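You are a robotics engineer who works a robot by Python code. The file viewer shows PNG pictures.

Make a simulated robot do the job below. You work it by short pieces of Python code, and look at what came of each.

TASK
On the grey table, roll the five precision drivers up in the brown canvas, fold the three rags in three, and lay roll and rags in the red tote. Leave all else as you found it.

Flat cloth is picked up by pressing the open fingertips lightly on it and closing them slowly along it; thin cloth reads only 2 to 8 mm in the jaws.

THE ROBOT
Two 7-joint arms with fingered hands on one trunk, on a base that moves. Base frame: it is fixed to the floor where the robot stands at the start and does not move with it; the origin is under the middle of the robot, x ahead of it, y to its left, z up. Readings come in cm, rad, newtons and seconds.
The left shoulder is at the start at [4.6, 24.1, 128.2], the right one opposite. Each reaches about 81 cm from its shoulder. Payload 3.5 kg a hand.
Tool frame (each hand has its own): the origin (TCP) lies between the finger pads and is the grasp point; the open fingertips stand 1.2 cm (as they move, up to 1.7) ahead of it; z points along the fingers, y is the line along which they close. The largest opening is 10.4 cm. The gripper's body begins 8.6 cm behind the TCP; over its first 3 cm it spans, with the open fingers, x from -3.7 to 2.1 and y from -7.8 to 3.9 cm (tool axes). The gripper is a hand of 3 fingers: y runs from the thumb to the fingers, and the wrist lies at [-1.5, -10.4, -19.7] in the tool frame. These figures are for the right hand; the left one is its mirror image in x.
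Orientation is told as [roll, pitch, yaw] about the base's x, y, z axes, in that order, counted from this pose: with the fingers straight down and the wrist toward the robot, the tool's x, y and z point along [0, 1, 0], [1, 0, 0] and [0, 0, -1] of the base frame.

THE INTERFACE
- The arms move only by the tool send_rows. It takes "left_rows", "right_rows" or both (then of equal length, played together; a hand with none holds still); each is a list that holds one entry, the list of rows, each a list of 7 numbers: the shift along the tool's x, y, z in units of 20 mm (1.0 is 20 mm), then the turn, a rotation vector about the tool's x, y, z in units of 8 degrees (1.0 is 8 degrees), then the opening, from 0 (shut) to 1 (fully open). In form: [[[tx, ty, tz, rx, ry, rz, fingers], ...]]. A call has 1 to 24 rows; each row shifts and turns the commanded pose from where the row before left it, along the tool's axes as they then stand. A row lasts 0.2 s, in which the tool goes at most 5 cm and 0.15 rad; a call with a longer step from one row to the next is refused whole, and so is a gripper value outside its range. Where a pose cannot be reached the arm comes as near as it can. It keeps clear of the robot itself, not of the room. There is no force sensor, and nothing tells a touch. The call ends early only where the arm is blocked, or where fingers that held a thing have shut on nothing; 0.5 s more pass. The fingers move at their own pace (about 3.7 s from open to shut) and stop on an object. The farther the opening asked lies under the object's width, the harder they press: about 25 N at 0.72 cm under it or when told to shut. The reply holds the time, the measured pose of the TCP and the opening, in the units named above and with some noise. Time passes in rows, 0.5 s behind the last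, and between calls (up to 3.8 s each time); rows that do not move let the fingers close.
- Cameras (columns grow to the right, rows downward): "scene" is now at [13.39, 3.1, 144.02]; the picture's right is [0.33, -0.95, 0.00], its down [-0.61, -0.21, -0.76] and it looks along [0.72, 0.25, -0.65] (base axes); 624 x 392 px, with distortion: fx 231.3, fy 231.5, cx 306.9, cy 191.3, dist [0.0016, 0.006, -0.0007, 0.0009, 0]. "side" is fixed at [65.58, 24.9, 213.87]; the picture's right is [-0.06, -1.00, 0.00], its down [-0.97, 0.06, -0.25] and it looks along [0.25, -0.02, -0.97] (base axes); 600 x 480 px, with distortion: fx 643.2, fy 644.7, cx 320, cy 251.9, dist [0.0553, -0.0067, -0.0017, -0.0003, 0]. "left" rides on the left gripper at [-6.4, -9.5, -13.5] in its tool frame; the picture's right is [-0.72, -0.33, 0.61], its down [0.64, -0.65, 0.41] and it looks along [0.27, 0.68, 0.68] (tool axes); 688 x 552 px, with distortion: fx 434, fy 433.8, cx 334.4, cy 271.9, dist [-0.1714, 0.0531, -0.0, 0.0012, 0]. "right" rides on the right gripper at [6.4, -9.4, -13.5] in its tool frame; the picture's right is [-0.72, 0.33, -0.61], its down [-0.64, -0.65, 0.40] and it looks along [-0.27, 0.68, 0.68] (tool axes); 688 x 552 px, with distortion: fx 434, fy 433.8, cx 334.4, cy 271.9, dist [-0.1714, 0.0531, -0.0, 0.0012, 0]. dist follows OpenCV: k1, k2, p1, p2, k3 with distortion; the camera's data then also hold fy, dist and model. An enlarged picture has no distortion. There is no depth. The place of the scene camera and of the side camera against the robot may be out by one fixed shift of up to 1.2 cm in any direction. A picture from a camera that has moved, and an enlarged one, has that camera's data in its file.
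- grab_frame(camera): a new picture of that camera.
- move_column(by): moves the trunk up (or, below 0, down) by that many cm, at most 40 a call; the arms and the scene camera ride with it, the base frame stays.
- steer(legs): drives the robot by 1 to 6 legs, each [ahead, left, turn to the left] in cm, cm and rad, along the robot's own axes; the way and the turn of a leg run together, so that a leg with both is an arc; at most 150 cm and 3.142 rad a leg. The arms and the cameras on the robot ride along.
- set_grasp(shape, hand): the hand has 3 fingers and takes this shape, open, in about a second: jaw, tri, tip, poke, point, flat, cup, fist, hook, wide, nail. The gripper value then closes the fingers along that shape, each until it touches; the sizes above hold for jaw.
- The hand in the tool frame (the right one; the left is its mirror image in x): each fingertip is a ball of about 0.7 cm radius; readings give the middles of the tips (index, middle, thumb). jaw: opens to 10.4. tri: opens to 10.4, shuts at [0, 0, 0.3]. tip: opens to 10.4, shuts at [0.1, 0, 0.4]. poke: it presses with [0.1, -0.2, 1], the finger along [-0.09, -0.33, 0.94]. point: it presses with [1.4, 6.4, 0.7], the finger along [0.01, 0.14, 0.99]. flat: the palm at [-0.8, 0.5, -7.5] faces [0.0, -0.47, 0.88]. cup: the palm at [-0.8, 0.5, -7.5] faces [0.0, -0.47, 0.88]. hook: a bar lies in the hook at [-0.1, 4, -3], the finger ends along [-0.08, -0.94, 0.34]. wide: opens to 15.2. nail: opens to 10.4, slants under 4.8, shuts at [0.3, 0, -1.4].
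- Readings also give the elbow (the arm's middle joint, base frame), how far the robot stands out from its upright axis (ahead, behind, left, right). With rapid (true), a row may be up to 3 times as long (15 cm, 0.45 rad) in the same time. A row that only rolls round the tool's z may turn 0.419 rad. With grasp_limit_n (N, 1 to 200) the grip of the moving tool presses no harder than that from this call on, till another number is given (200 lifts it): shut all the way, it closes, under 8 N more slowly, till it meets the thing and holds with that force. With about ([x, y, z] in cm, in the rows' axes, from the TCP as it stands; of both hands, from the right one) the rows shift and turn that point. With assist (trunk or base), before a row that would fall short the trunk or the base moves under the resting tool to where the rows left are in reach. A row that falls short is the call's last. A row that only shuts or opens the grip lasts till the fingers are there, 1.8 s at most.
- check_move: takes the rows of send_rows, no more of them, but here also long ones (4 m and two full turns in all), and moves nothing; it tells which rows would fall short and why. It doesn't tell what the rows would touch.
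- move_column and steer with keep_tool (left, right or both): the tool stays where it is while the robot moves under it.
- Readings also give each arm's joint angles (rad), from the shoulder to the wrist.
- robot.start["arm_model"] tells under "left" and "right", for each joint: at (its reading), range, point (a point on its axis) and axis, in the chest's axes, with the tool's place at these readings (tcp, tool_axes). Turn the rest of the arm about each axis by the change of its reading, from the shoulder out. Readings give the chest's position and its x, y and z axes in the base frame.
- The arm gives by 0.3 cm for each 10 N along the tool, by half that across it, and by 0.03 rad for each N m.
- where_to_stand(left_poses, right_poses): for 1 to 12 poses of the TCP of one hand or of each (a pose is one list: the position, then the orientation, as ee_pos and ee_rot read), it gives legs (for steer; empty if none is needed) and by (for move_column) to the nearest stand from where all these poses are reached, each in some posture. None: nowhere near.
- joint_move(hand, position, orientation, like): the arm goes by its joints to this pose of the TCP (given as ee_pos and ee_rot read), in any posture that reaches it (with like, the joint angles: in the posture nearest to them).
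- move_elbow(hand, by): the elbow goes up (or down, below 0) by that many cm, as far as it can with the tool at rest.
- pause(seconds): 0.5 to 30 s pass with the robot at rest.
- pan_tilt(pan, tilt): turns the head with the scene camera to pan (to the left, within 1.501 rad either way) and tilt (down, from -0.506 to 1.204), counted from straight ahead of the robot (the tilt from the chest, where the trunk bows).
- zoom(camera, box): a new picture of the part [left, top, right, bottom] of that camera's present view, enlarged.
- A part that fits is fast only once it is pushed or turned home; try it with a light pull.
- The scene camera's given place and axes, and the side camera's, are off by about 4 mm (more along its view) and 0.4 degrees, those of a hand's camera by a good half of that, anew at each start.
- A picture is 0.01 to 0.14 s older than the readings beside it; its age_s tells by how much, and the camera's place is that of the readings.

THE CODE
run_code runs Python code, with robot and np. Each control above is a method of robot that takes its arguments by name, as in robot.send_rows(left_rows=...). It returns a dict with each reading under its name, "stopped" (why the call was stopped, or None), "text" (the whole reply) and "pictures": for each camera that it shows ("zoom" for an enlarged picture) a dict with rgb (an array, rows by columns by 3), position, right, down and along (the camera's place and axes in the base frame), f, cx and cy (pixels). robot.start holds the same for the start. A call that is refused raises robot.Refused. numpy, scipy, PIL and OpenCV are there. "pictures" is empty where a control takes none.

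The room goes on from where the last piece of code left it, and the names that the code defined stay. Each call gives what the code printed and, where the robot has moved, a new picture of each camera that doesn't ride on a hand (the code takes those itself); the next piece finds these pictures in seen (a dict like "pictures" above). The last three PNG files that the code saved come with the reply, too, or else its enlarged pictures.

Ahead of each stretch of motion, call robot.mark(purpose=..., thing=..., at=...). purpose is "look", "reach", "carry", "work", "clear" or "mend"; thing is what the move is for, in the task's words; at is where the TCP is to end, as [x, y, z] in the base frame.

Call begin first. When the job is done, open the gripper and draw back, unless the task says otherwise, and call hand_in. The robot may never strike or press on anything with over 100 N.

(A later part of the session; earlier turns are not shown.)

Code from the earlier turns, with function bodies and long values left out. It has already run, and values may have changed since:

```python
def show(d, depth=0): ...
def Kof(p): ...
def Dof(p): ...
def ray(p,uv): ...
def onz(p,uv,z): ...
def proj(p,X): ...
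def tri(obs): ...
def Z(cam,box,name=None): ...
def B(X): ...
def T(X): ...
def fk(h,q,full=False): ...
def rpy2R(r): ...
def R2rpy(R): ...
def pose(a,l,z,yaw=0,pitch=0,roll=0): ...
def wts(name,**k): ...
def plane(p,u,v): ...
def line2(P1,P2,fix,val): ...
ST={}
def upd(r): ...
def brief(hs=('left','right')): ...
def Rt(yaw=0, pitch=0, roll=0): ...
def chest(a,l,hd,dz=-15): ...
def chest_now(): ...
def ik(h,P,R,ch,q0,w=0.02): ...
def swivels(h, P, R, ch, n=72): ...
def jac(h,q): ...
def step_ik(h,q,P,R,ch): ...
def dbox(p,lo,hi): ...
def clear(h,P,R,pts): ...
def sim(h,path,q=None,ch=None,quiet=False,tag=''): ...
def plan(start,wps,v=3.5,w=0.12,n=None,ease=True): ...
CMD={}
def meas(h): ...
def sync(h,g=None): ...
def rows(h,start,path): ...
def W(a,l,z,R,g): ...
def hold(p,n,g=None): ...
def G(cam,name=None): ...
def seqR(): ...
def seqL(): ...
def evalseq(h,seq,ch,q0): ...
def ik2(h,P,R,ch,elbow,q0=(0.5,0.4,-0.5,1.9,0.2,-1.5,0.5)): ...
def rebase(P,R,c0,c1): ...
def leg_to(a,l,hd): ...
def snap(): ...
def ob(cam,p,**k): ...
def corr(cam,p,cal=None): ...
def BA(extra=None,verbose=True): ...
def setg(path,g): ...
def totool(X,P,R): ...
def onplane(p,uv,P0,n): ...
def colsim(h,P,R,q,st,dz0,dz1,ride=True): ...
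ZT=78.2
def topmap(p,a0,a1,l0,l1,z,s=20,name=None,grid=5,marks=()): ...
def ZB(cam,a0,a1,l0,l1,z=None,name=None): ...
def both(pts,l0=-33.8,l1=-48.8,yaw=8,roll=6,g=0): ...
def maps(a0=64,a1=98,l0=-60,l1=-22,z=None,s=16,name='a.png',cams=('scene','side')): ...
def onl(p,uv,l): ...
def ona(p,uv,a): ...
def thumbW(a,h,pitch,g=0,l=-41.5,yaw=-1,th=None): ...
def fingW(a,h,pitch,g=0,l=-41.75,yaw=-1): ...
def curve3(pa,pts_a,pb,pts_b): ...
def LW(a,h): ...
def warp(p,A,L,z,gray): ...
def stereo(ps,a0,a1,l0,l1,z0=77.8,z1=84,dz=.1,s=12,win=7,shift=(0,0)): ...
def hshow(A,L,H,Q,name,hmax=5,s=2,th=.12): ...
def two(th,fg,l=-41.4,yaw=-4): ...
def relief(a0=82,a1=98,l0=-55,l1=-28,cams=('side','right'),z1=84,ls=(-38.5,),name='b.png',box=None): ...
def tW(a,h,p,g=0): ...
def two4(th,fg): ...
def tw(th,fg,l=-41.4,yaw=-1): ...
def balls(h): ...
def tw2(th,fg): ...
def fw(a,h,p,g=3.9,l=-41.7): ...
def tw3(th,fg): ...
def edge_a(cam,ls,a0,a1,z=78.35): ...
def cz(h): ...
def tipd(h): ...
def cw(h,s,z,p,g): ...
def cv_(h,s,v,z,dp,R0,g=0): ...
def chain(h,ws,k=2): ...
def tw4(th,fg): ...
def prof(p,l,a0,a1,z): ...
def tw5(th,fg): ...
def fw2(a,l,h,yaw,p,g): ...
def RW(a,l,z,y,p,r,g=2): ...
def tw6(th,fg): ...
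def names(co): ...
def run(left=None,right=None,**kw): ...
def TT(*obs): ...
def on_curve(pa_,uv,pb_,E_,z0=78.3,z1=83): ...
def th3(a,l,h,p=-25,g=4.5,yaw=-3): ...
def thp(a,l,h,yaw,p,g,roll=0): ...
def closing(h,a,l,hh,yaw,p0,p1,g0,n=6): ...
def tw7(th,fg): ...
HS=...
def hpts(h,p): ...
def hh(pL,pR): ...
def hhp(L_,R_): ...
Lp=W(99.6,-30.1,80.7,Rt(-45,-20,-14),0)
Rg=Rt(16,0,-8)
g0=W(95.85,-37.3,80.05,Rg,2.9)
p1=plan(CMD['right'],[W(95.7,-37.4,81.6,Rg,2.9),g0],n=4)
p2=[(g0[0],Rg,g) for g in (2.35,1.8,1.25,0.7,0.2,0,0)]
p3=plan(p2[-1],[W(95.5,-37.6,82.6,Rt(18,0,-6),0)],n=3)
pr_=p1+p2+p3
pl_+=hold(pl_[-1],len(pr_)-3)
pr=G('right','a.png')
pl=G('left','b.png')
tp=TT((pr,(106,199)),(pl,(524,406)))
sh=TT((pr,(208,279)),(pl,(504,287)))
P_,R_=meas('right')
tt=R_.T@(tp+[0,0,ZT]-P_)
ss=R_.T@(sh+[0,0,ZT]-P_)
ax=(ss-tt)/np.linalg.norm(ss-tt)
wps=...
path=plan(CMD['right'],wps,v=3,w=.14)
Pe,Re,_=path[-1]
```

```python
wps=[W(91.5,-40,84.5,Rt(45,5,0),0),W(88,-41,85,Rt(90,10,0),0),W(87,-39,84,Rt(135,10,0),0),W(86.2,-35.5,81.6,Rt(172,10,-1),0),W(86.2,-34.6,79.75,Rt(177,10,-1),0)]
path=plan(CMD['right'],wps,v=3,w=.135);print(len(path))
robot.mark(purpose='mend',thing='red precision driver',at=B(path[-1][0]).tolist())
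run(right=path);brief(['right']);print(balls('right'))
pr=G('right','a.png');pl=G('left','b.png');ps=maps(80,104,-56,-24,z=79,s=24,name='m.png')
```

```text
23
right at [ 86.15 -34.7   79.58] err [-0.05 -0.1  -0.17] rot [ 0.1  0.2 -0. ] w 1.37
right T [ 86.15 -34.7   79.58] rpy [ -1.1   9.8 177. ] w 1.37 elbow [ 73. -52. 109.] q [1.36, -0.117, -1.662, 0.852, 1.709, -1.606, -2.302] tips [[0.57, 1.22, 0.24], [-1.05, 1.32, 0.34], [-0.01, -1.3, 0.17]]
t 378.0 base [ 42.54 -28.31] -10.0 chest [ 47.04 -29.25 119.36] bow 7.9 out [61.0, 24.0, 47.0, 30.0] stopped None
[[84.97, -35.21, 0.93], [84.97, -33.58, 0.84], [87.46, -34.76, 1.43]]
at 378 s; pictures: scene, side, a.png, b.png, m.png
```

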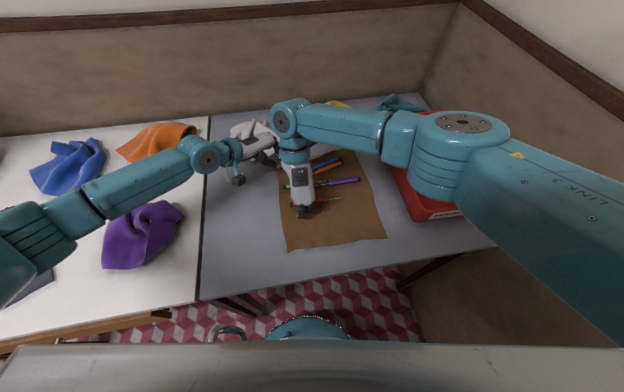

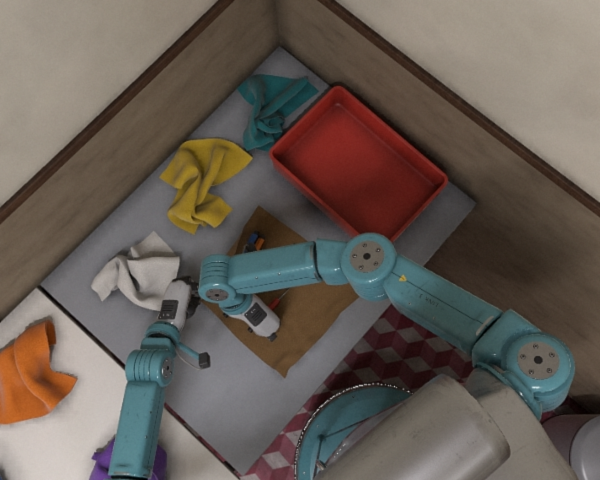

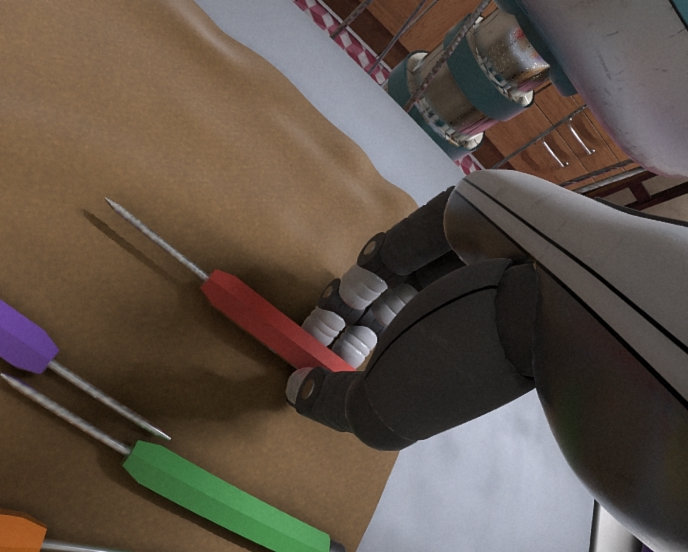

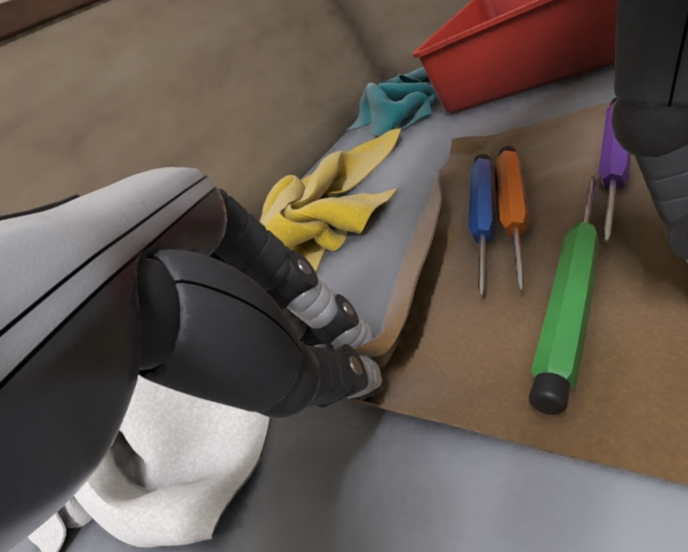

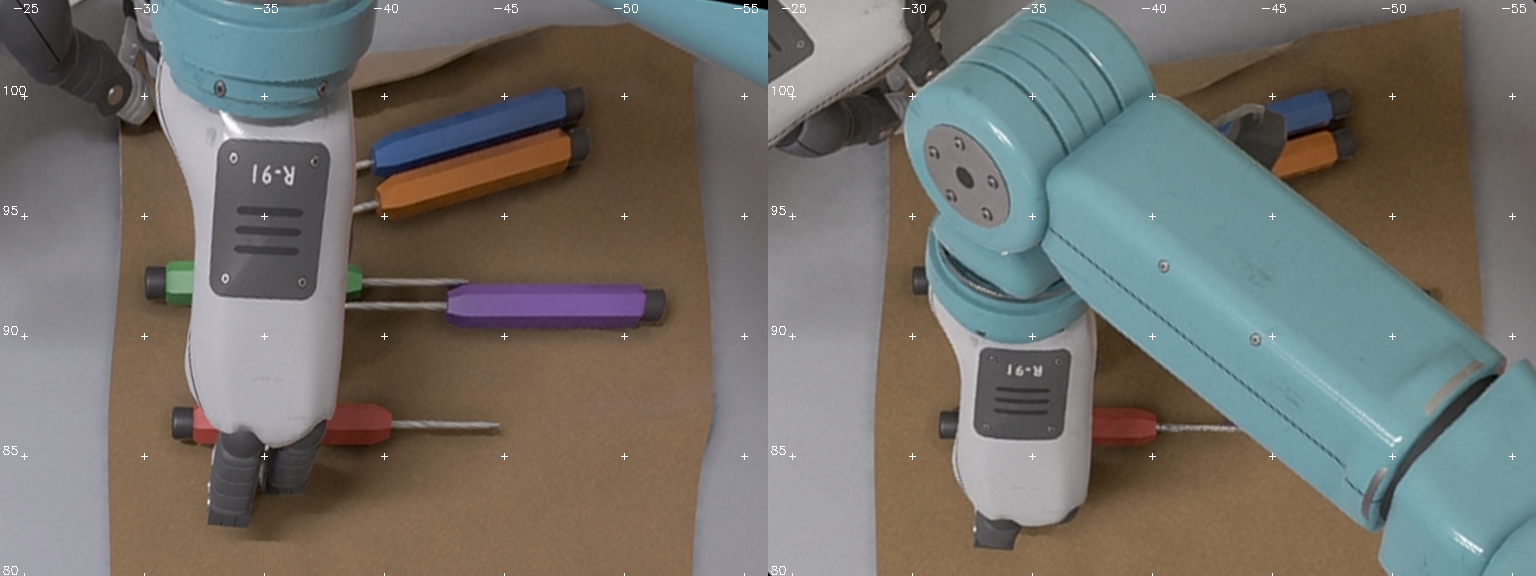

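```python
c=CMD['right']
p1=[(c[0],c[1],1.7),(c[0],c[1],2.2),(c[0]+[0,0,.6],c[1],2.5),(c[0]+[0,0,2],c[1],2.8)]
wps=[W(87,-38,84,Rt(140,10,0),3.4),W(89.5,-41,85,Rt(90,10,0),4),W(94,-43,84.5,Rt(45,4,0),4.3),W(97.4,-44,82.6,Rt(15,0,-2),4.3)]
path=p1+plan(p1[-1],wps,v=3,w=.145);print(len(path))
sim('right',path);print(hhp([CMD['left']]*len(path),path))
robot.mark(purpose='mend',thing='blue and orange precision drivers',at=B(path[-1][0]).tolist())
run(right=path);brief(['right']);print(balls('right'))
pr=G('right','a.png');pl=G('left','b.png');ps=maps(80,104,-56,-24,z=79,s=24,name='m.png')
```

```text
26
 right 26 rows err 0.02 lim 0.28(j2) {'wall': 9.4, 'back': 27.6, 'table': 13.9, 'tote': 14.4} q [ 1.29  0.43 -1.53  1.51  0.7  -0.96  0.84] el [ 69. -68. 108.]
(6.4, 8, 5)
right at [ 97.44 -44.1   82.53] err [ 0.04 -0.1  -0.07] rot [ 0.  -0.1  0.2] w 3.92
right T [ 97.44 -44.1   82.53] rpy [-2.  -0.1 15.2] w 3.92 elbow [ 69. -68. 107.] q [1.272, 0.429, -1.503, 1.501, 0.695, -0.96, 0.819] tips [[0.58, 2.75, 0.37], [-1.09, 2.78, 0.35], [-0.03, -2.84, 0.36]]
t 384.6 base [ 42.54 -28.31] -10.0 chest [ 46.99 -29.26 119.43] bow 7.9 out [64.0, 24.0, 47.0, 40.0] stopped None
[[99.94, -42.83, 3.95], [100.41, -44.43, 4.02], [94.71, -44.88, 3.97]]
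at 385 s; pictures: scene, side, a.png, b.png, m.png
```

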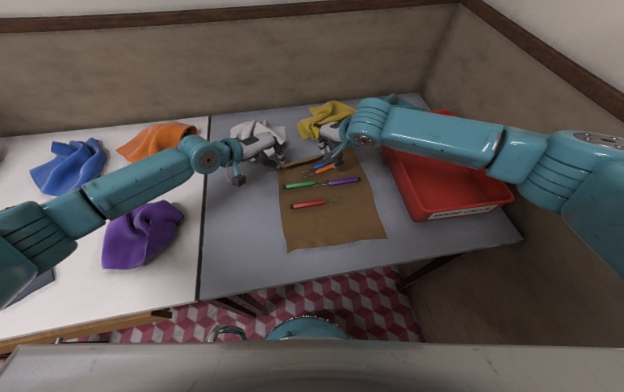

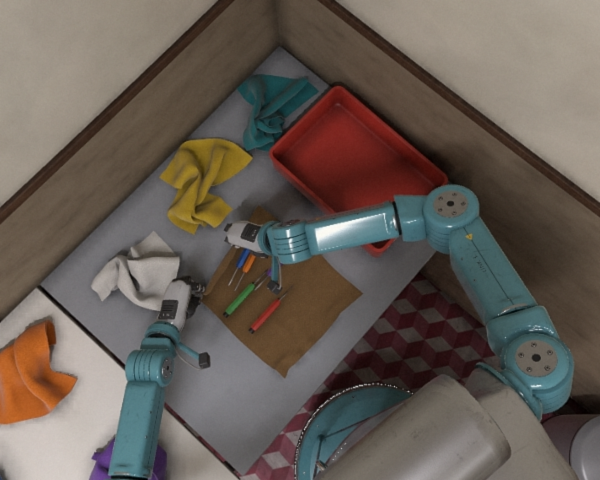

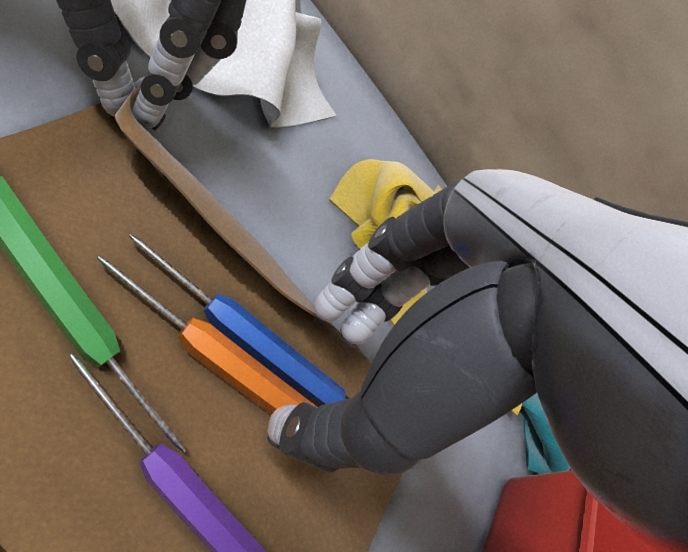

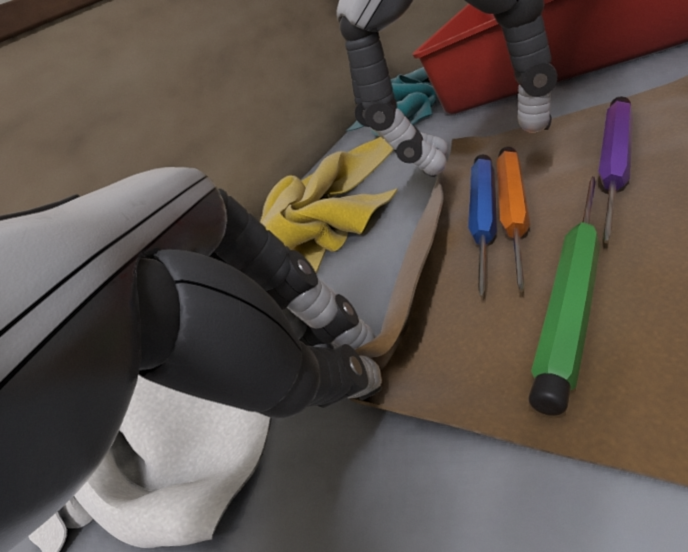

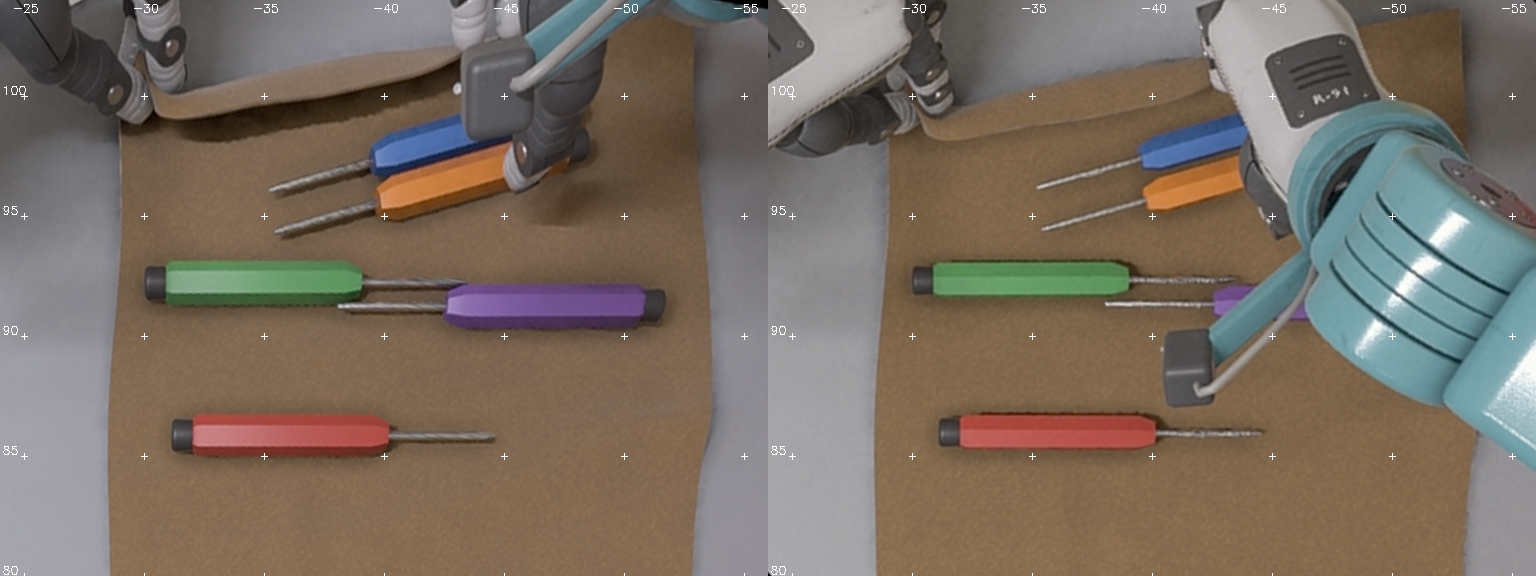

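```python
for n_,uv in dict(osh=(186,328),otip=(98,257),bsh=(210,304),btip=(131,236),gtip=(185,453),gsh=(110,361),psh=(150,452),ptip=(71,354)).items():
    print(n_,T(onz(pr,uv,ZT+.82)).round(2))
print(T(onz(pl,(507,150),ZT+1.1)).round(2),T(onz(pl,(483,157),ZT+1.1)).round(2))
print(TT((pr,(186,328)),(pl,(516,234))),TT((pr,(210,304)),(pl,(483,240))))
```

```text
osh [ 95.43 -39.96  79.02]
otip [ 94.17 -35.56  79.02]
bsh [ 97.1  -39.75  79.02]
btip [ 95.95 -35.41  79.02]
gtip [ 92.07 -43.72  79.02]
gsh [ 92.07 -39.23  79.02]
psh [ 91.1  -42.76  79.02]
ptip [ 91.09 -38.21  79.02]
[ 97.71 -48.26  79.3 ] [ 99.36 -48.1   79.3 ]
[ 95.6  -39.96   0.37] [ 97.31 -39.75   0.41]
at 385 s; pictures: none, as the robot has not moved
```

```python
Rg=Rt(15,0,-3)
p1=plan(CMD['right'],[W(97.2,-45.1,81.3,Rg,3.5)],n=2)+[W(97.5,-45.0,80.5,Rg,3.8),W(97.65,-44.95,79.9,Rg,3.9),W(97.65,-44.95,79.55,Rg,3.9)]
p2=[(p1[-1][0],Rg,g) for g in (3.4,2.9,2.4,2.0,2.0,2.0)]
sim('right',p1+p2)
run(right=p1+p2,grasp_limit_n=3);brief(['right']);print(balls('right'))
pr=G('right','a.png');pl=G('left','b.png')
```

```text
right 11 rows err 0.01 lim 0.81(j2) {'wall': 10.9, 'back': 31.0, 'table': 12.3, 'tote': 11.9} q [ 1.23  0.41 -1.52  1.43  0.65 -0.9   0.81] el [ 68. -67. 106.]
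right at [ 97.62 -44.99  79.49] err [-0.03 -0.04 -0.06] rot [ 0.1 -0.2  0.2] w 2.44
right T [ 97.62 -44.99  79.49] rpy [-2.9 -0.2 15.2] w 2.44 elbow [ 68. -67. 106.] q [1.243, 0.417, -1.545, 1.431, 0.653, -0.887, 0.827] tips [[0.66, 1.97, 0.36], [-1.1, 2.0, 0.33], [0.02, -1.91, 0.39]]
t 393.9 base [ 42.54 -28.31] -10.0 chest [ 46.98 -29.26 119.43] bow 7.9 out [64.0, 24.0, 47.0, 40.0] stopped None
[[99.35, -43.86, 0.9], [99.84, -45.54, 1.02], [95.77, -45.49, 0.89]]
at 394 s; pictures: scene, side, a.png, b.png
```

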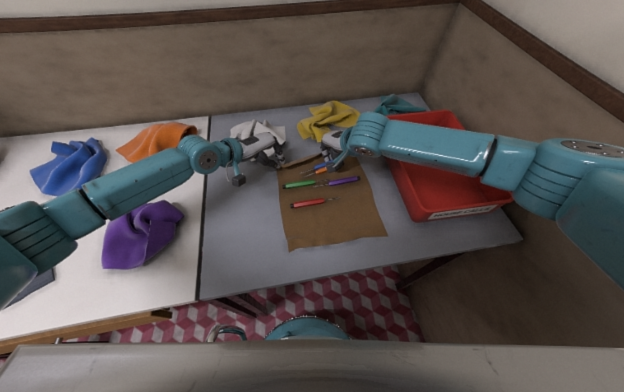

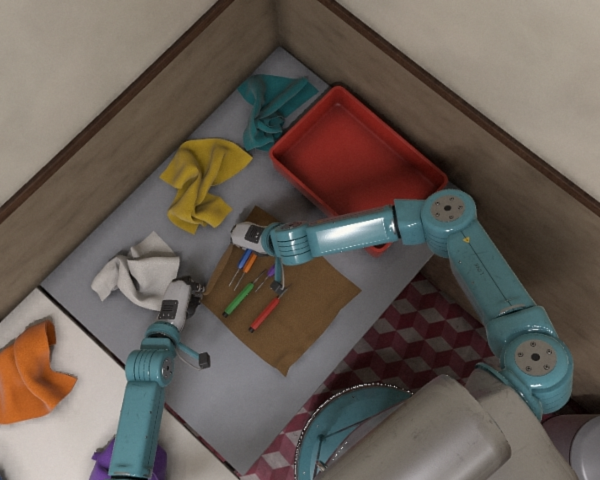

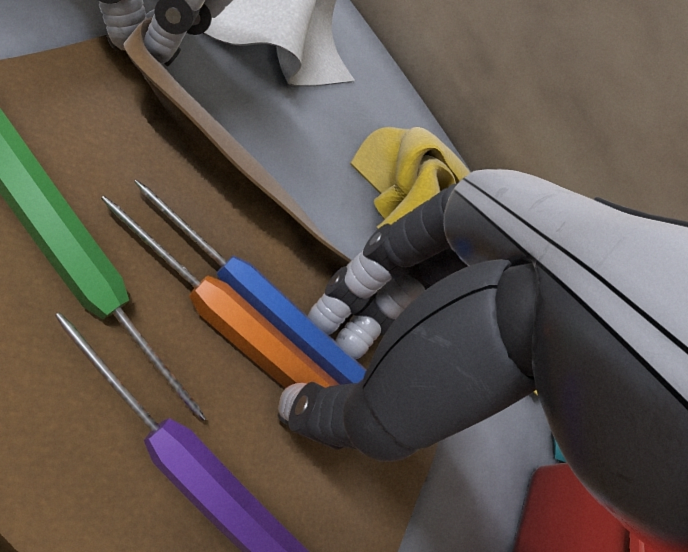

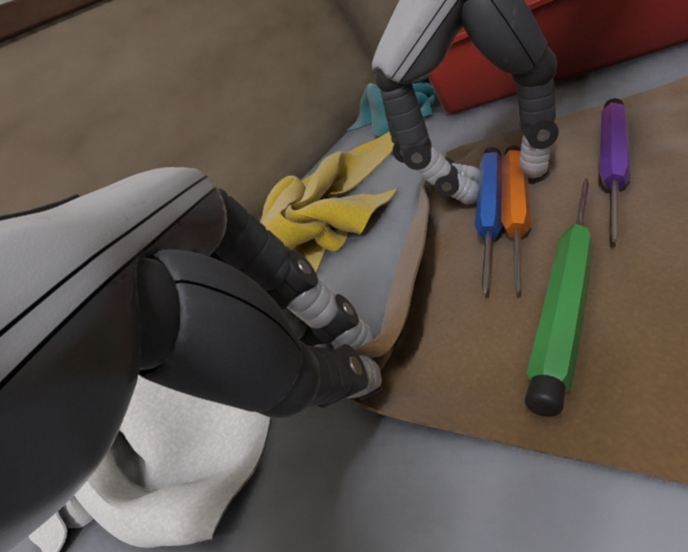

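```python
for n_,uv in dict(osh=(197,286),otip=(103,197),bsh=(224,264),gtip=(204,420),gsh=(117,310),psh=(157,428),ptip=(58,314)).items():
    print(n_,T(onz(pr,uv,ZT+.82)).round(2))
g=CMD['right'][2]
path=plan(CMD['right'],[W(97.4,-45.2,80.05,Rt(14,0,-3),g),W(95.5,-48.1,80.0,Rt(1,0,-3),g),W(95.35,-48.25,79.7,Rt(0,0,-3),g)],v=1.0)
sim('right',path)
robot.mark(purpose='mend',thing='blue and orange precision drivers',at=B(path[-1][0]).tolist())
run(right=path);brief(['right']);print(balls('right'))
pr=G('right','a.png');pl=G('left','b.png');ps=maps(80,104,-56,-24,z=79,s=24,name='m.png')
```

```text
osh [ 95.33 -39.88  79.02]
otip [ 94.34 -35.48  79.02]
bsh [ 96.91 -39.75  79.02]
gtip [ 92.42 -43.58  79.02]
gsh [ 92.38 -39.07  79.02]
psh [ 91.07 -42.73  79.02]
ptip [ 90.81 -38.23  79.02]
 right 6 rows err 0.01 lim 0.82(j2) {'wall': 9.7, 'back': 31.2, 'table': 12.4, 'tote': 10.8} q [ 1.19  0.49 -1.51  1.58  0.5  -1.1   1.12] el [ 67. -69. 106.]
right at [ 95.37 -48.36  79.64] err [ 0.02 -0.11 -0.06] rot [ 0.1 -0.1 -0.1] w 2.04
right T [ 95.37 -48.36  79.64] rpy [-2.9 -0.1 -0.1] w 2.04 elbow [ 67. -69. 105.] q [1.18, 0.492, -1.491, 1.576, 0.497, -1.098, 1.11] tips [[0.61, 1.8, 0.4], [-1.07, 1.85, 0.48], [0.01, -1.69, 0.33]]
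t 396.1 base [ 42.54 -28.31] -10.0 chest [ 46.98 -29.26 119.43] bow 7.9 out [62.0, 24.0, 47.0, 42.0] stopped None
[[97.17, -47.77, 1.01], [97.22, -49.45, 1.02], [93.68, -48.36, 1.11]]
at 397 s; pictures: scene, side, a.png, b.png, m.png
```

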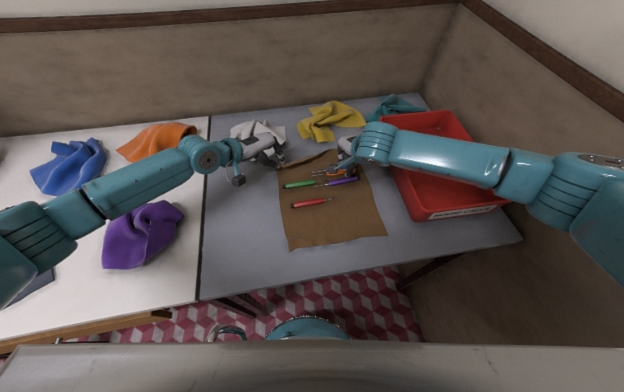

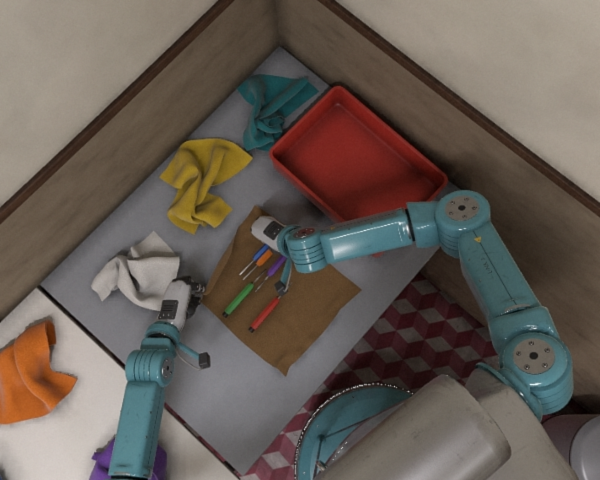

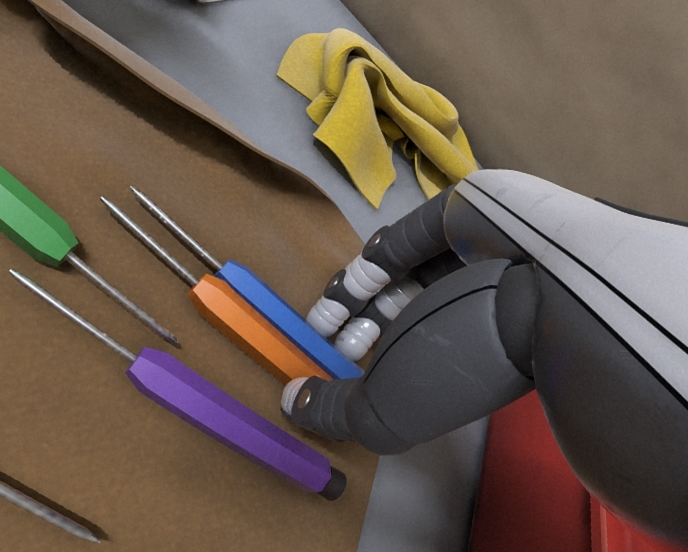

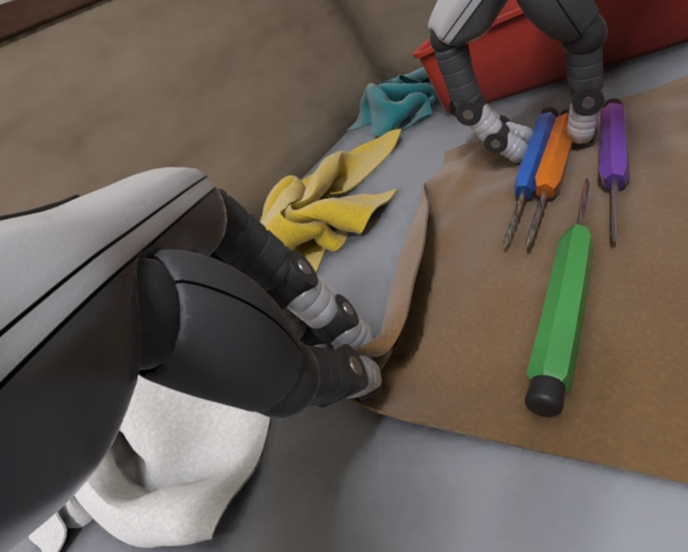

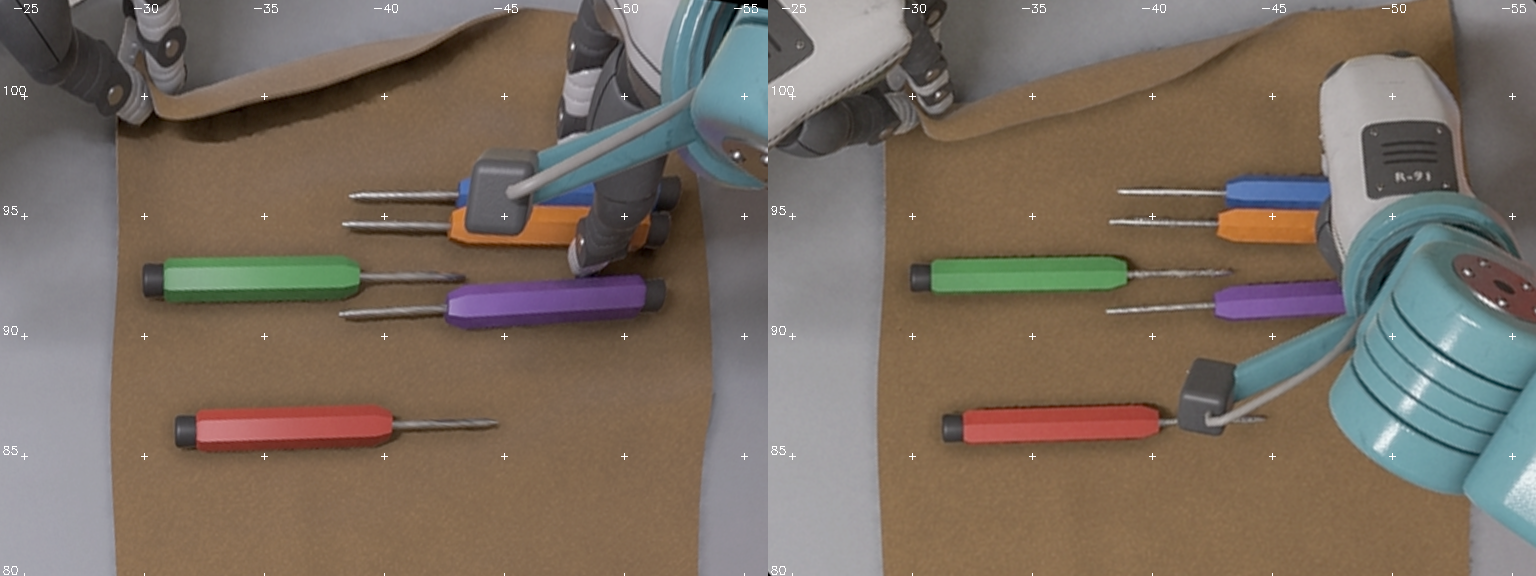

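```python
c=CMD['right']
p1=[(c[0]+[.1,0,-.05],c[1],2.5),(c[0]+[.2,0,-.05],c[1],3.0)]
p2=plan(p1[-1],[fw2(97.7,-47.6,1.05,0,19,3.0)],n=3)
p3=plan(p2[-1],[fw2(95.85,-47.4,1.05,1,19,3.0)],n=4)
sim('right',p1+p2+p3)
print((p3[-1][0]+p3[-1][1]@np.array([0,-2.26,.33])-[0,0,ZT]).round(2))
run(right=p1+p2+p3,grasp_limit_n=7);brief(['right']);print(balls('right'))
pr=G('right','a.png');pl=G('left','b.png');ps=maps(80,104,-56,-24,z=79,s=24,name='m.png')
```

```text
right 9 rows err 0.01 lim 0.73(j2) {'wall': 9.8, 'back': 28.0, 'table': 12.4, 'tote': 10.8} q [ 1.27  0.38 -1.45  1.34  0.95 -1.22  0.83] el [ 69. -66. 107.]
[ 91.68 -47.22   2.58]
right at [ 93.92 -47.27  80.18] err [ 0.   -0.09 -0.18] rot [ 0.1 -0.2  0.4] w 3.03
right T [ 93.92 -47.27  80.18] rpy [ 0.1 18.8  1.4] w 3.03 elbow [ 69. -66. 107.] q [1.278, 0.386, -1.466, 1.346, 0.96, -1.201, 0.829] tips [[0.58, 2.22, 0.44], [-1.05, 2.17, 0.41], [0.0, -2.24, 0.31]]
t 398.9 base [ 42.54 -28.31] -10.0 chest [ 46.99 -29.25 119.44] bow 7.9 out [61.0, 24.0, 47.0, 40.0] stopped None
[[95.87, -46.64, 0.85], [95.87, -48.27, 0.89], [91.71, -47.32, 2.41]]
at 399 s; pictures: scene, side, a.png, b.png, m.png
```

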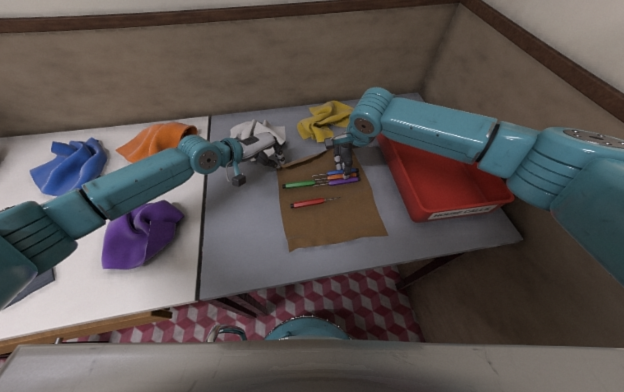

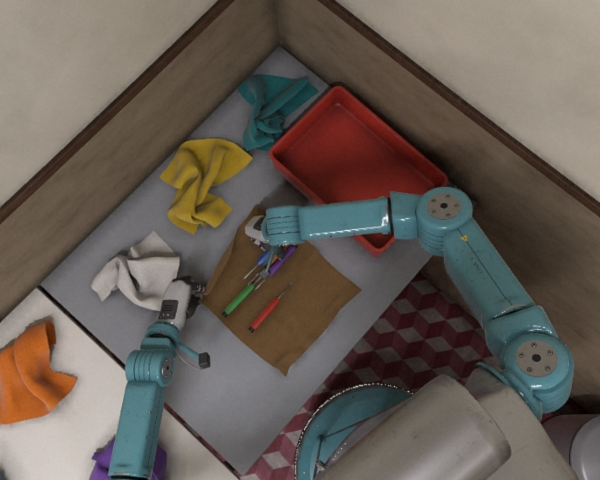

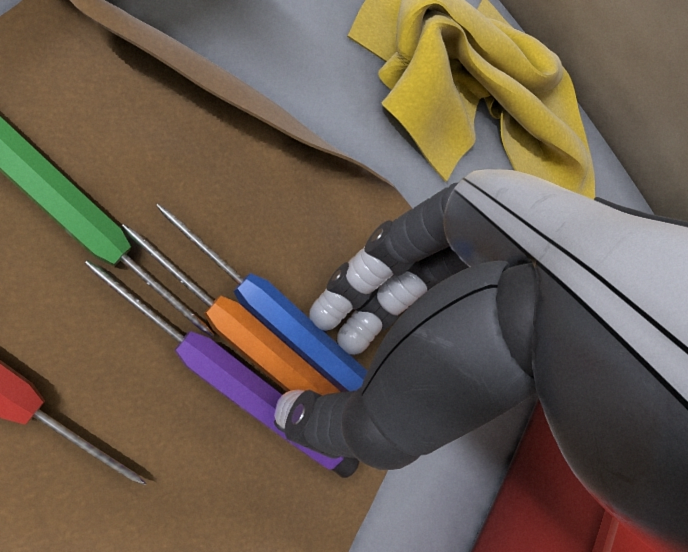

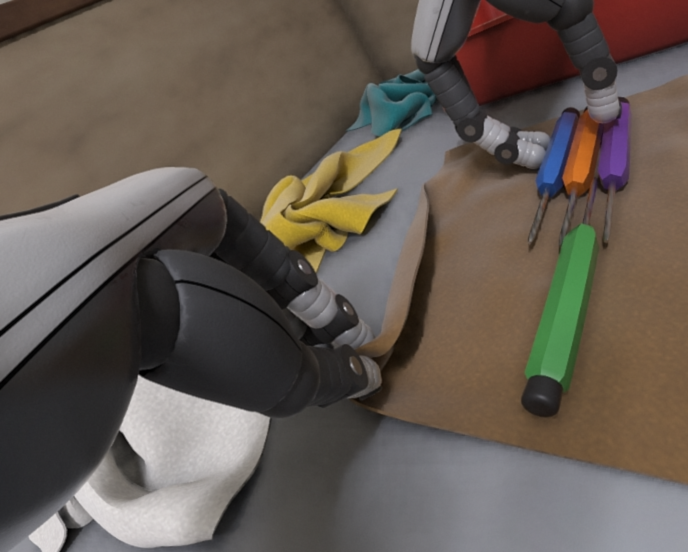

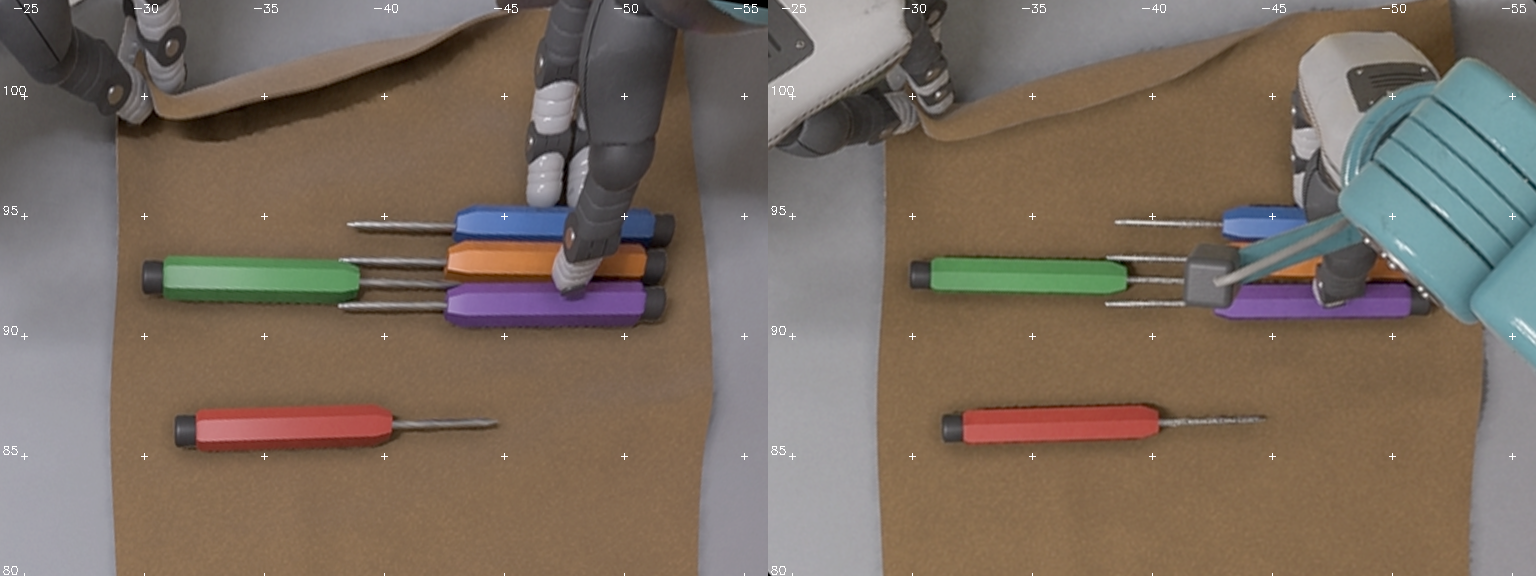

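```python
Rg=Rt(1.5,0,2)
c=CMD['right']
p0=plan(c,[(c[0]+[.3,0,1.8],c[1],3.0),W(89,-40,83,Rt(1.5,6,1),2.6),W(86.1,-36.3,81.3,Rg,2.4)],v=3)
p1=plan(p0[-1],[W(86.1,-36.3,79.48,Rg,2.3)],n=3)
p2=[(p1[-1][0],Rg,g) for g in (1.75,1.2,0.7,0.2,0,0)]
p3=plan(p2[-1],[W(86.4,-36.2,81.8,Rt(1,3,2),0),W(92.2,-35,82.6,Rt(0,18,2),0)],v=2)
last=W(94.05,-34.6,80.2,Rt(0,22,2),0)
allp=p0+p1+p2+p3+plan(p3[-1],[last],n=3)
sim('right',allp);print(hhp([CMD['left']]*len(allp),allp))
robot.mark(purpose='reach',thing='red precision driver',at=B(p1[-1][0]).tolist())
run(right=p0+p1+p2,grasp_limit_n=7);print(balls('right'))
robot.mark(purpose='carry',thing='red precision driver',at=B(last[0]).tolist())
run(right=p3);brief(['right']);print(balls('right'))
pr=G('right','a.png');pl=G('left','b.png');ps=maps(80,104,-56,-24,z=79,s=24,name='m.png')
```

```text
right 25 rows err 0.02 lim 0.43(j2) {'wall': 11.4, 'back': 28.8, 'table': 12.5, 'tote': 12.6} q [ 1.27  0.03 -1.44  1.09  0.94 -1.28  0.93] el [ 72. -56. 107.]
(0.7, 1, 2)
right at [ 86.05 -36.4   79.38] err [-0.05 -0.1  -0.1 ] rot [ 0.  -0.2  0.1] w 1.55
[[87.36, -35.76, 0.79], [87.61, -37.42, 0.74], [84.8, -36.38, 0.98]]
STOPPED stopped in row 5 (right hand): the held thing left the tool; the commanded pose is now the measured one
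clock: 404.3
left_ee_pos: [91.73, 49.11, 80.65]
left_ee_rot: [-0.244, -0.349, -0.005]
left_grip_width: 0.0
left_shape: jaw
left_fingertips: [[-0.55, 0.54, 0.47], [0.95, 0.15, 0.4], [-0.01, -0.79, 0.41]]
left_joint angles: [0.888, 0.623, -1.134, 1.461, 1.157, -0.398, 0.019]
left_elbow: [48.3, 56.8, 100.9]
right_ee_pos: [89.04, 38.92, 82.36]
right_ee_rot: [0.037, 0.251, 0.794]
right_grip_width: 0.0
right_shape: jaw
right_fingertips: [[0.57, 0.54, 0.55], [-1.06, 0.55, 0.38], [-0.03, -0.78, 0.29]]
right_joint angles: [1.239, 0.211, -1.464, 1.522, 0.768, -1.351, 1.162]
right_elbow: [93.5, 6.5, 105.8]
right joints allow a turn about the tool's z of: [1.396, -1.745]
trunk travel left (down, up): [-28.8, 46.6]
robot x, y, heading: [50.1, 10.06, 0.611]
stands out: [61.0, 24.0, 47.0, 34.0]
chest position: [53.93, 12.57, 119.41]
chest axes: [[0.8129, 0.566, -0.1372], [-0.5715, 0.8206, -0.0002], [0.1125, 0.0785, 0.9905]]
head pan, tilt: [0.0, 1.0]
stopped in row 5 (right hand): the held thing left the tool; the commanded pose is now the measured one
right T [ 90.48 -35.44  82.36] rpy [ 2.1 14.4  0.5] w 0.0 elbow [ 71. -62. 106.] q [1.239, 0.211, -1.464, 1.522, 0.768, -1.351, 1.162] tips [[0.57, 0.54, 0.55], [-1.06, 0.55, 0.38], [-0.03, -0.78, 0.29]]
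t 404.3 base [ 42.54 -28.31] -10.0 chest [ 47.02 -29.25 119.41] bow 7.9 out [61.0, 24.0, 47.0, 34.0] stopped stopped in row 5 (right hand): the held thing left the tool; the commanded pose is now the measured one
[[90.87, -34.85, 3.51], [90.92, -36.48, 3.62], [89.65, -35.47, 4.07]]
at 404 s; pictures: scene, side, a.png, b.png, m.png
```

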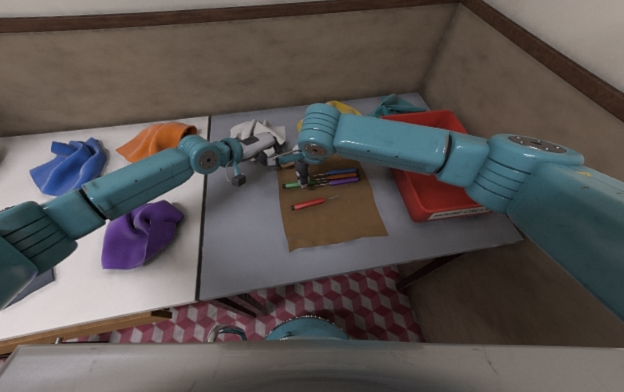

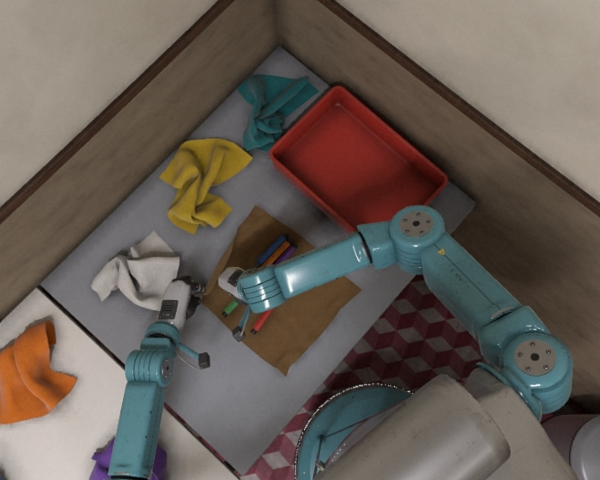

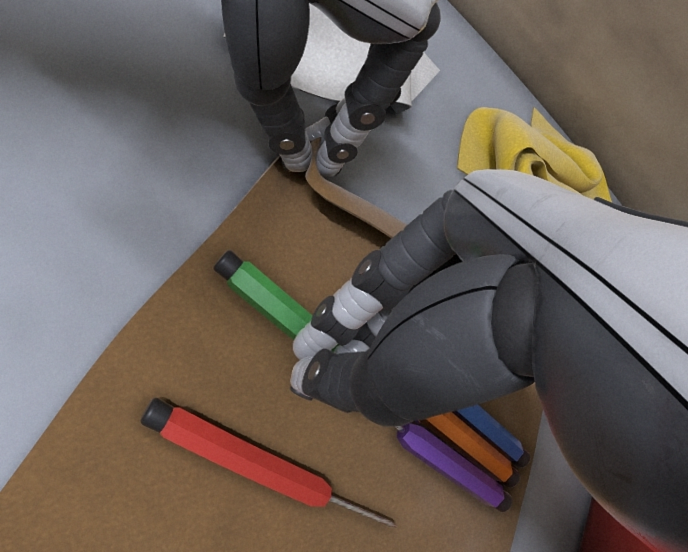

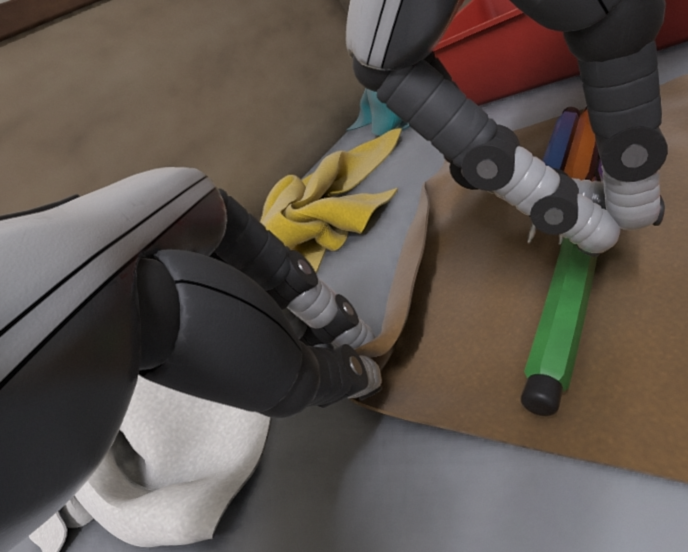

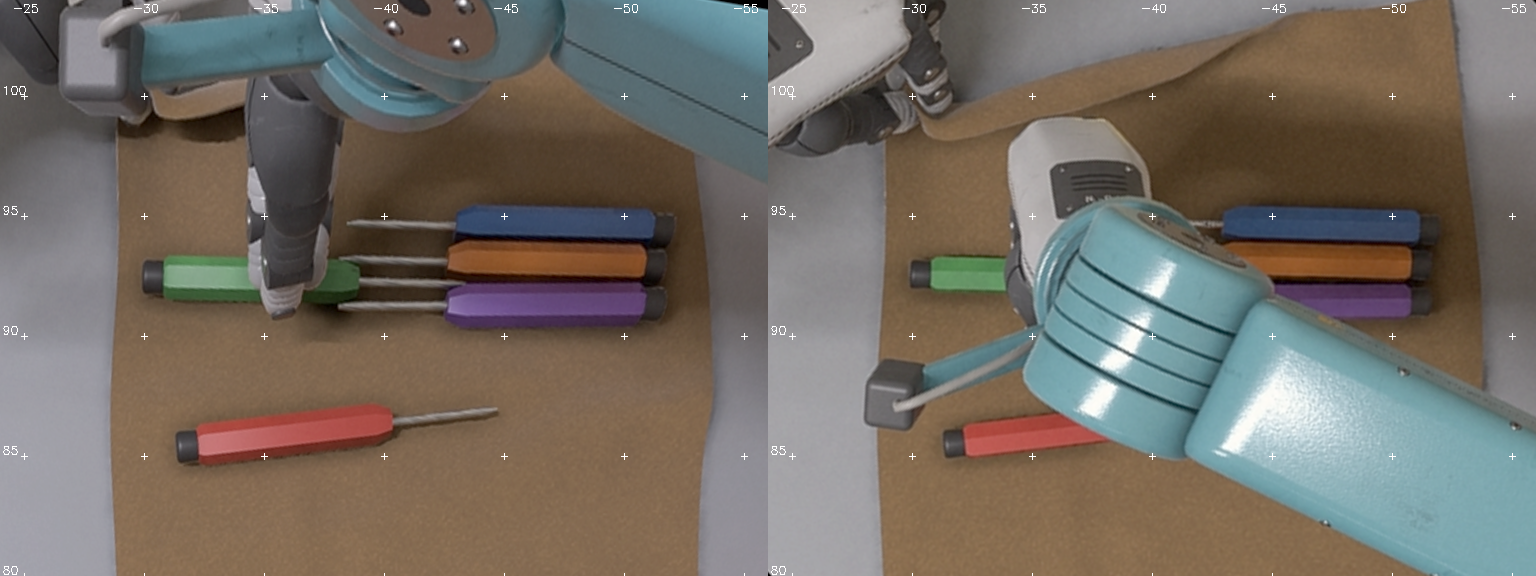

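```python
for uv in [(152,413),(330,496),(394,523)]: print(T(onz(pr,uv,ZT+.85)).round(2))
sync('right',0)
Rg=Rt(6,0,-2)
c=CMD['right']
p0=plan(c,[W(87.3,-36,82.3,Rt(4,5,0),1.7),W(85.85,-36.3,81.2,Rg,2.4)],n=5)
p1=plan(p0[-1],[W(85.85,-36.3,79.55,Rg,2.3)],n=3)
p2=[(p1[-1][0],Rg,g) for g in (1.75,1.2,0.7,0.2,0,0,0)]
robot.mark(purpose='mend',thing='red precision driver',at=B(p1[-1][0]).tolist())
run(right=p0+p1+p2,grasp_limit_n=7);print(balls('right'))
pr=G('right','a.png')
```

```text
[ 85.3  -31.72  79.05]
[ 86.49 -40.68  79.05]
[ 86.99 -44.72  79.05]
right at [ 85.84 -36.34  79.63] err [-0.01 -0.04  0.08] rot [-0.1  0.1  0.2] w 1.22
[[86.79, -35.59, 1.07], [87.18, -37.28, 1.12], [84.68, -36.5, 1.21]]
at 409 s; pictures: scene, side, a.png
```

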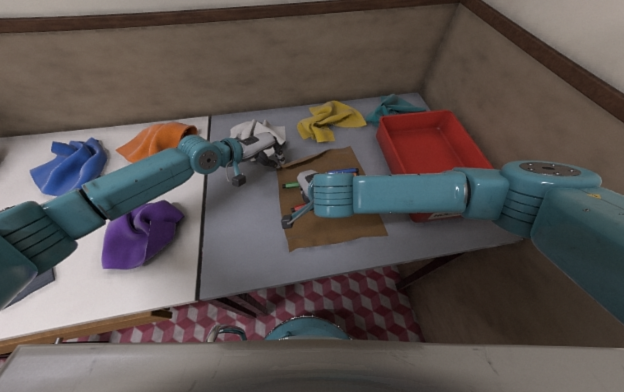

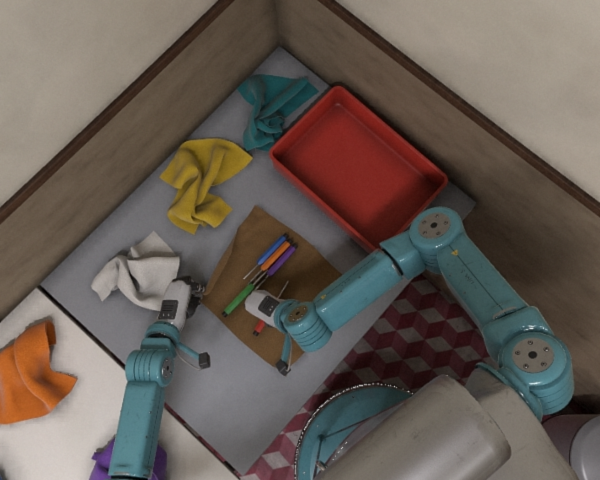

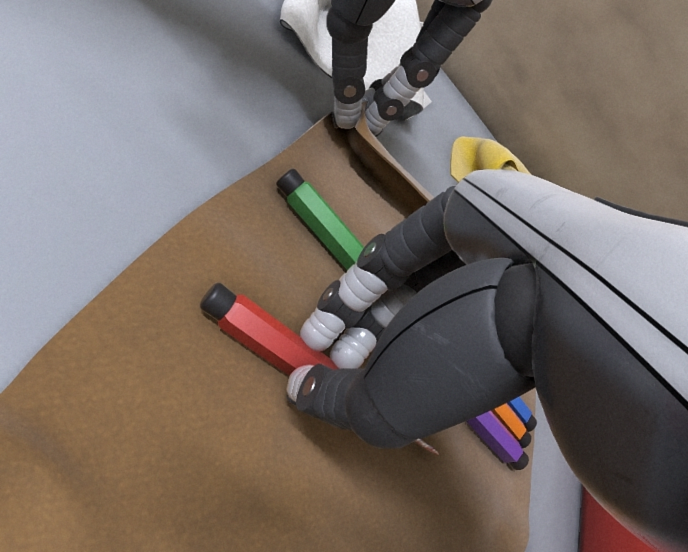

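```python
p3=plan(CMD['right'],[W(85.9,-36.3,80.6,Rt(6,0,-2),0),W(87,-36.1,82,Rt(4,3,-2),0),W(92.4,-35,82.3,Rt(1,14,-2),0)],v=1.7)
last=W(94.05,-34.6,80.3,Rt(0,20,-2),0)
allp=p3+plan(p3[-1],[last],n=3)
sim('right',allp);print(hhp([CMD['left']]*len(allp),allp))
robot.mark(purpose='carry',thing='red precision driver',at=B(last[0]).tolist())
run(right=p3);brief(['right']);print(balls('right'))
pr=G('right','a.png');pl=G('left','b.png');ps=maps(80,104,-56,-24,z=79,s=24,name='m.png')
```

```text
right 10 rows err 0.02 lim 0.41(j2) {'wall': 13.9, 'back': 29.4, 'table': 13.1, 'tote': 13.4} q [ 1.27  0.01 -1.46  1.11  0.87 -1.31  0.95] el [ 72. -56. 107.]
(0.5, 1, 2)
STOPPED stopped in row 5 (right hand): the held thing left the tool; the commanded pose is now the measured one
clock: 410.9
left_ee_pos: [91.73, 49.07, 80.68]
left_ee_rot: [-0.243, -0.349, -0.005]
left_grip_width: 0.0
left_shape: jaw
left_fingertips: [[-0.55, 0.54, 0.47], [0.95, 0.15, 0.4], [-0.01, -0.79, 0.41]]
left_joint angles: [0.888, 0.621, -1.134, 1.459, 1.161, -0.396, 0.017]
left_elbow: [48.3, 56.7, 101.0]
right_ee_pos: [88.69, 38.41, 82.29]
right_ee_rot: [-0.037, 0.164, 0.813]
right_grip_width: 0.0
right_shape: jaw
right_fingertips: [[0.59, 0.37, 0.42], [-1.08, 0.36, 0.29], [-0.1, -0.49, 0.18]]
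right_joint angles: [1.227, 0.213, -1.501, 1.602, 0.639, -1.398, 1.204]
right_elbow: [93.3, 6.3, 105.4]
right joints allow a turn about the tool's z of: [1.396, -1.92]
trunk travel left (down, up): [-28.8, 46.6]
robot x, y, heading: [50.1, 10.05, 0.611]
stands out: [61.0, 24.0, 47.0, 33.0]
chest position: [53.91, 12.52, 119.44]
chest axes: [[0.8129, 0.5661, -0.1367], [-0.5714, 0.8206, 0.0002], [0.1122, 0.078, 0.9906]]
head pan, tilt: [0.0, 1.0]
stopped in row 5 (right hand): the held thing left the tool; the commanded pose is now the measured one
right T [ 89.87 -35.55  82.29] rpy [-2.1  9.4  1.6] w 0.0 elbow [ 70. -62. 105.] q [1.227, 0.213, -1.501, 1.602, 0.639, -1.398, 1.204] tips [[0.59, 0.37, 0.42], [-1.08, 0.36, 0.29], [-0.1, -0.49, 0.18]]
t 410.9 base [ 42.53 -28.32] -10.0 chest [ 46.97 -29.27 119.44] bow 7.9 out [61.0, 24.0, 47.0, 33.0] stopped stopped in row 5 (right hand): the held thing left the tool; the commanded pose is now the measured one
[[90.15, -34.97, 3.59], [90.22, -36.63, 3.78], [89.36, -35.67, 4.0]]
at 411 s; pictures: scene, side, a.png, b.png, m.png
```

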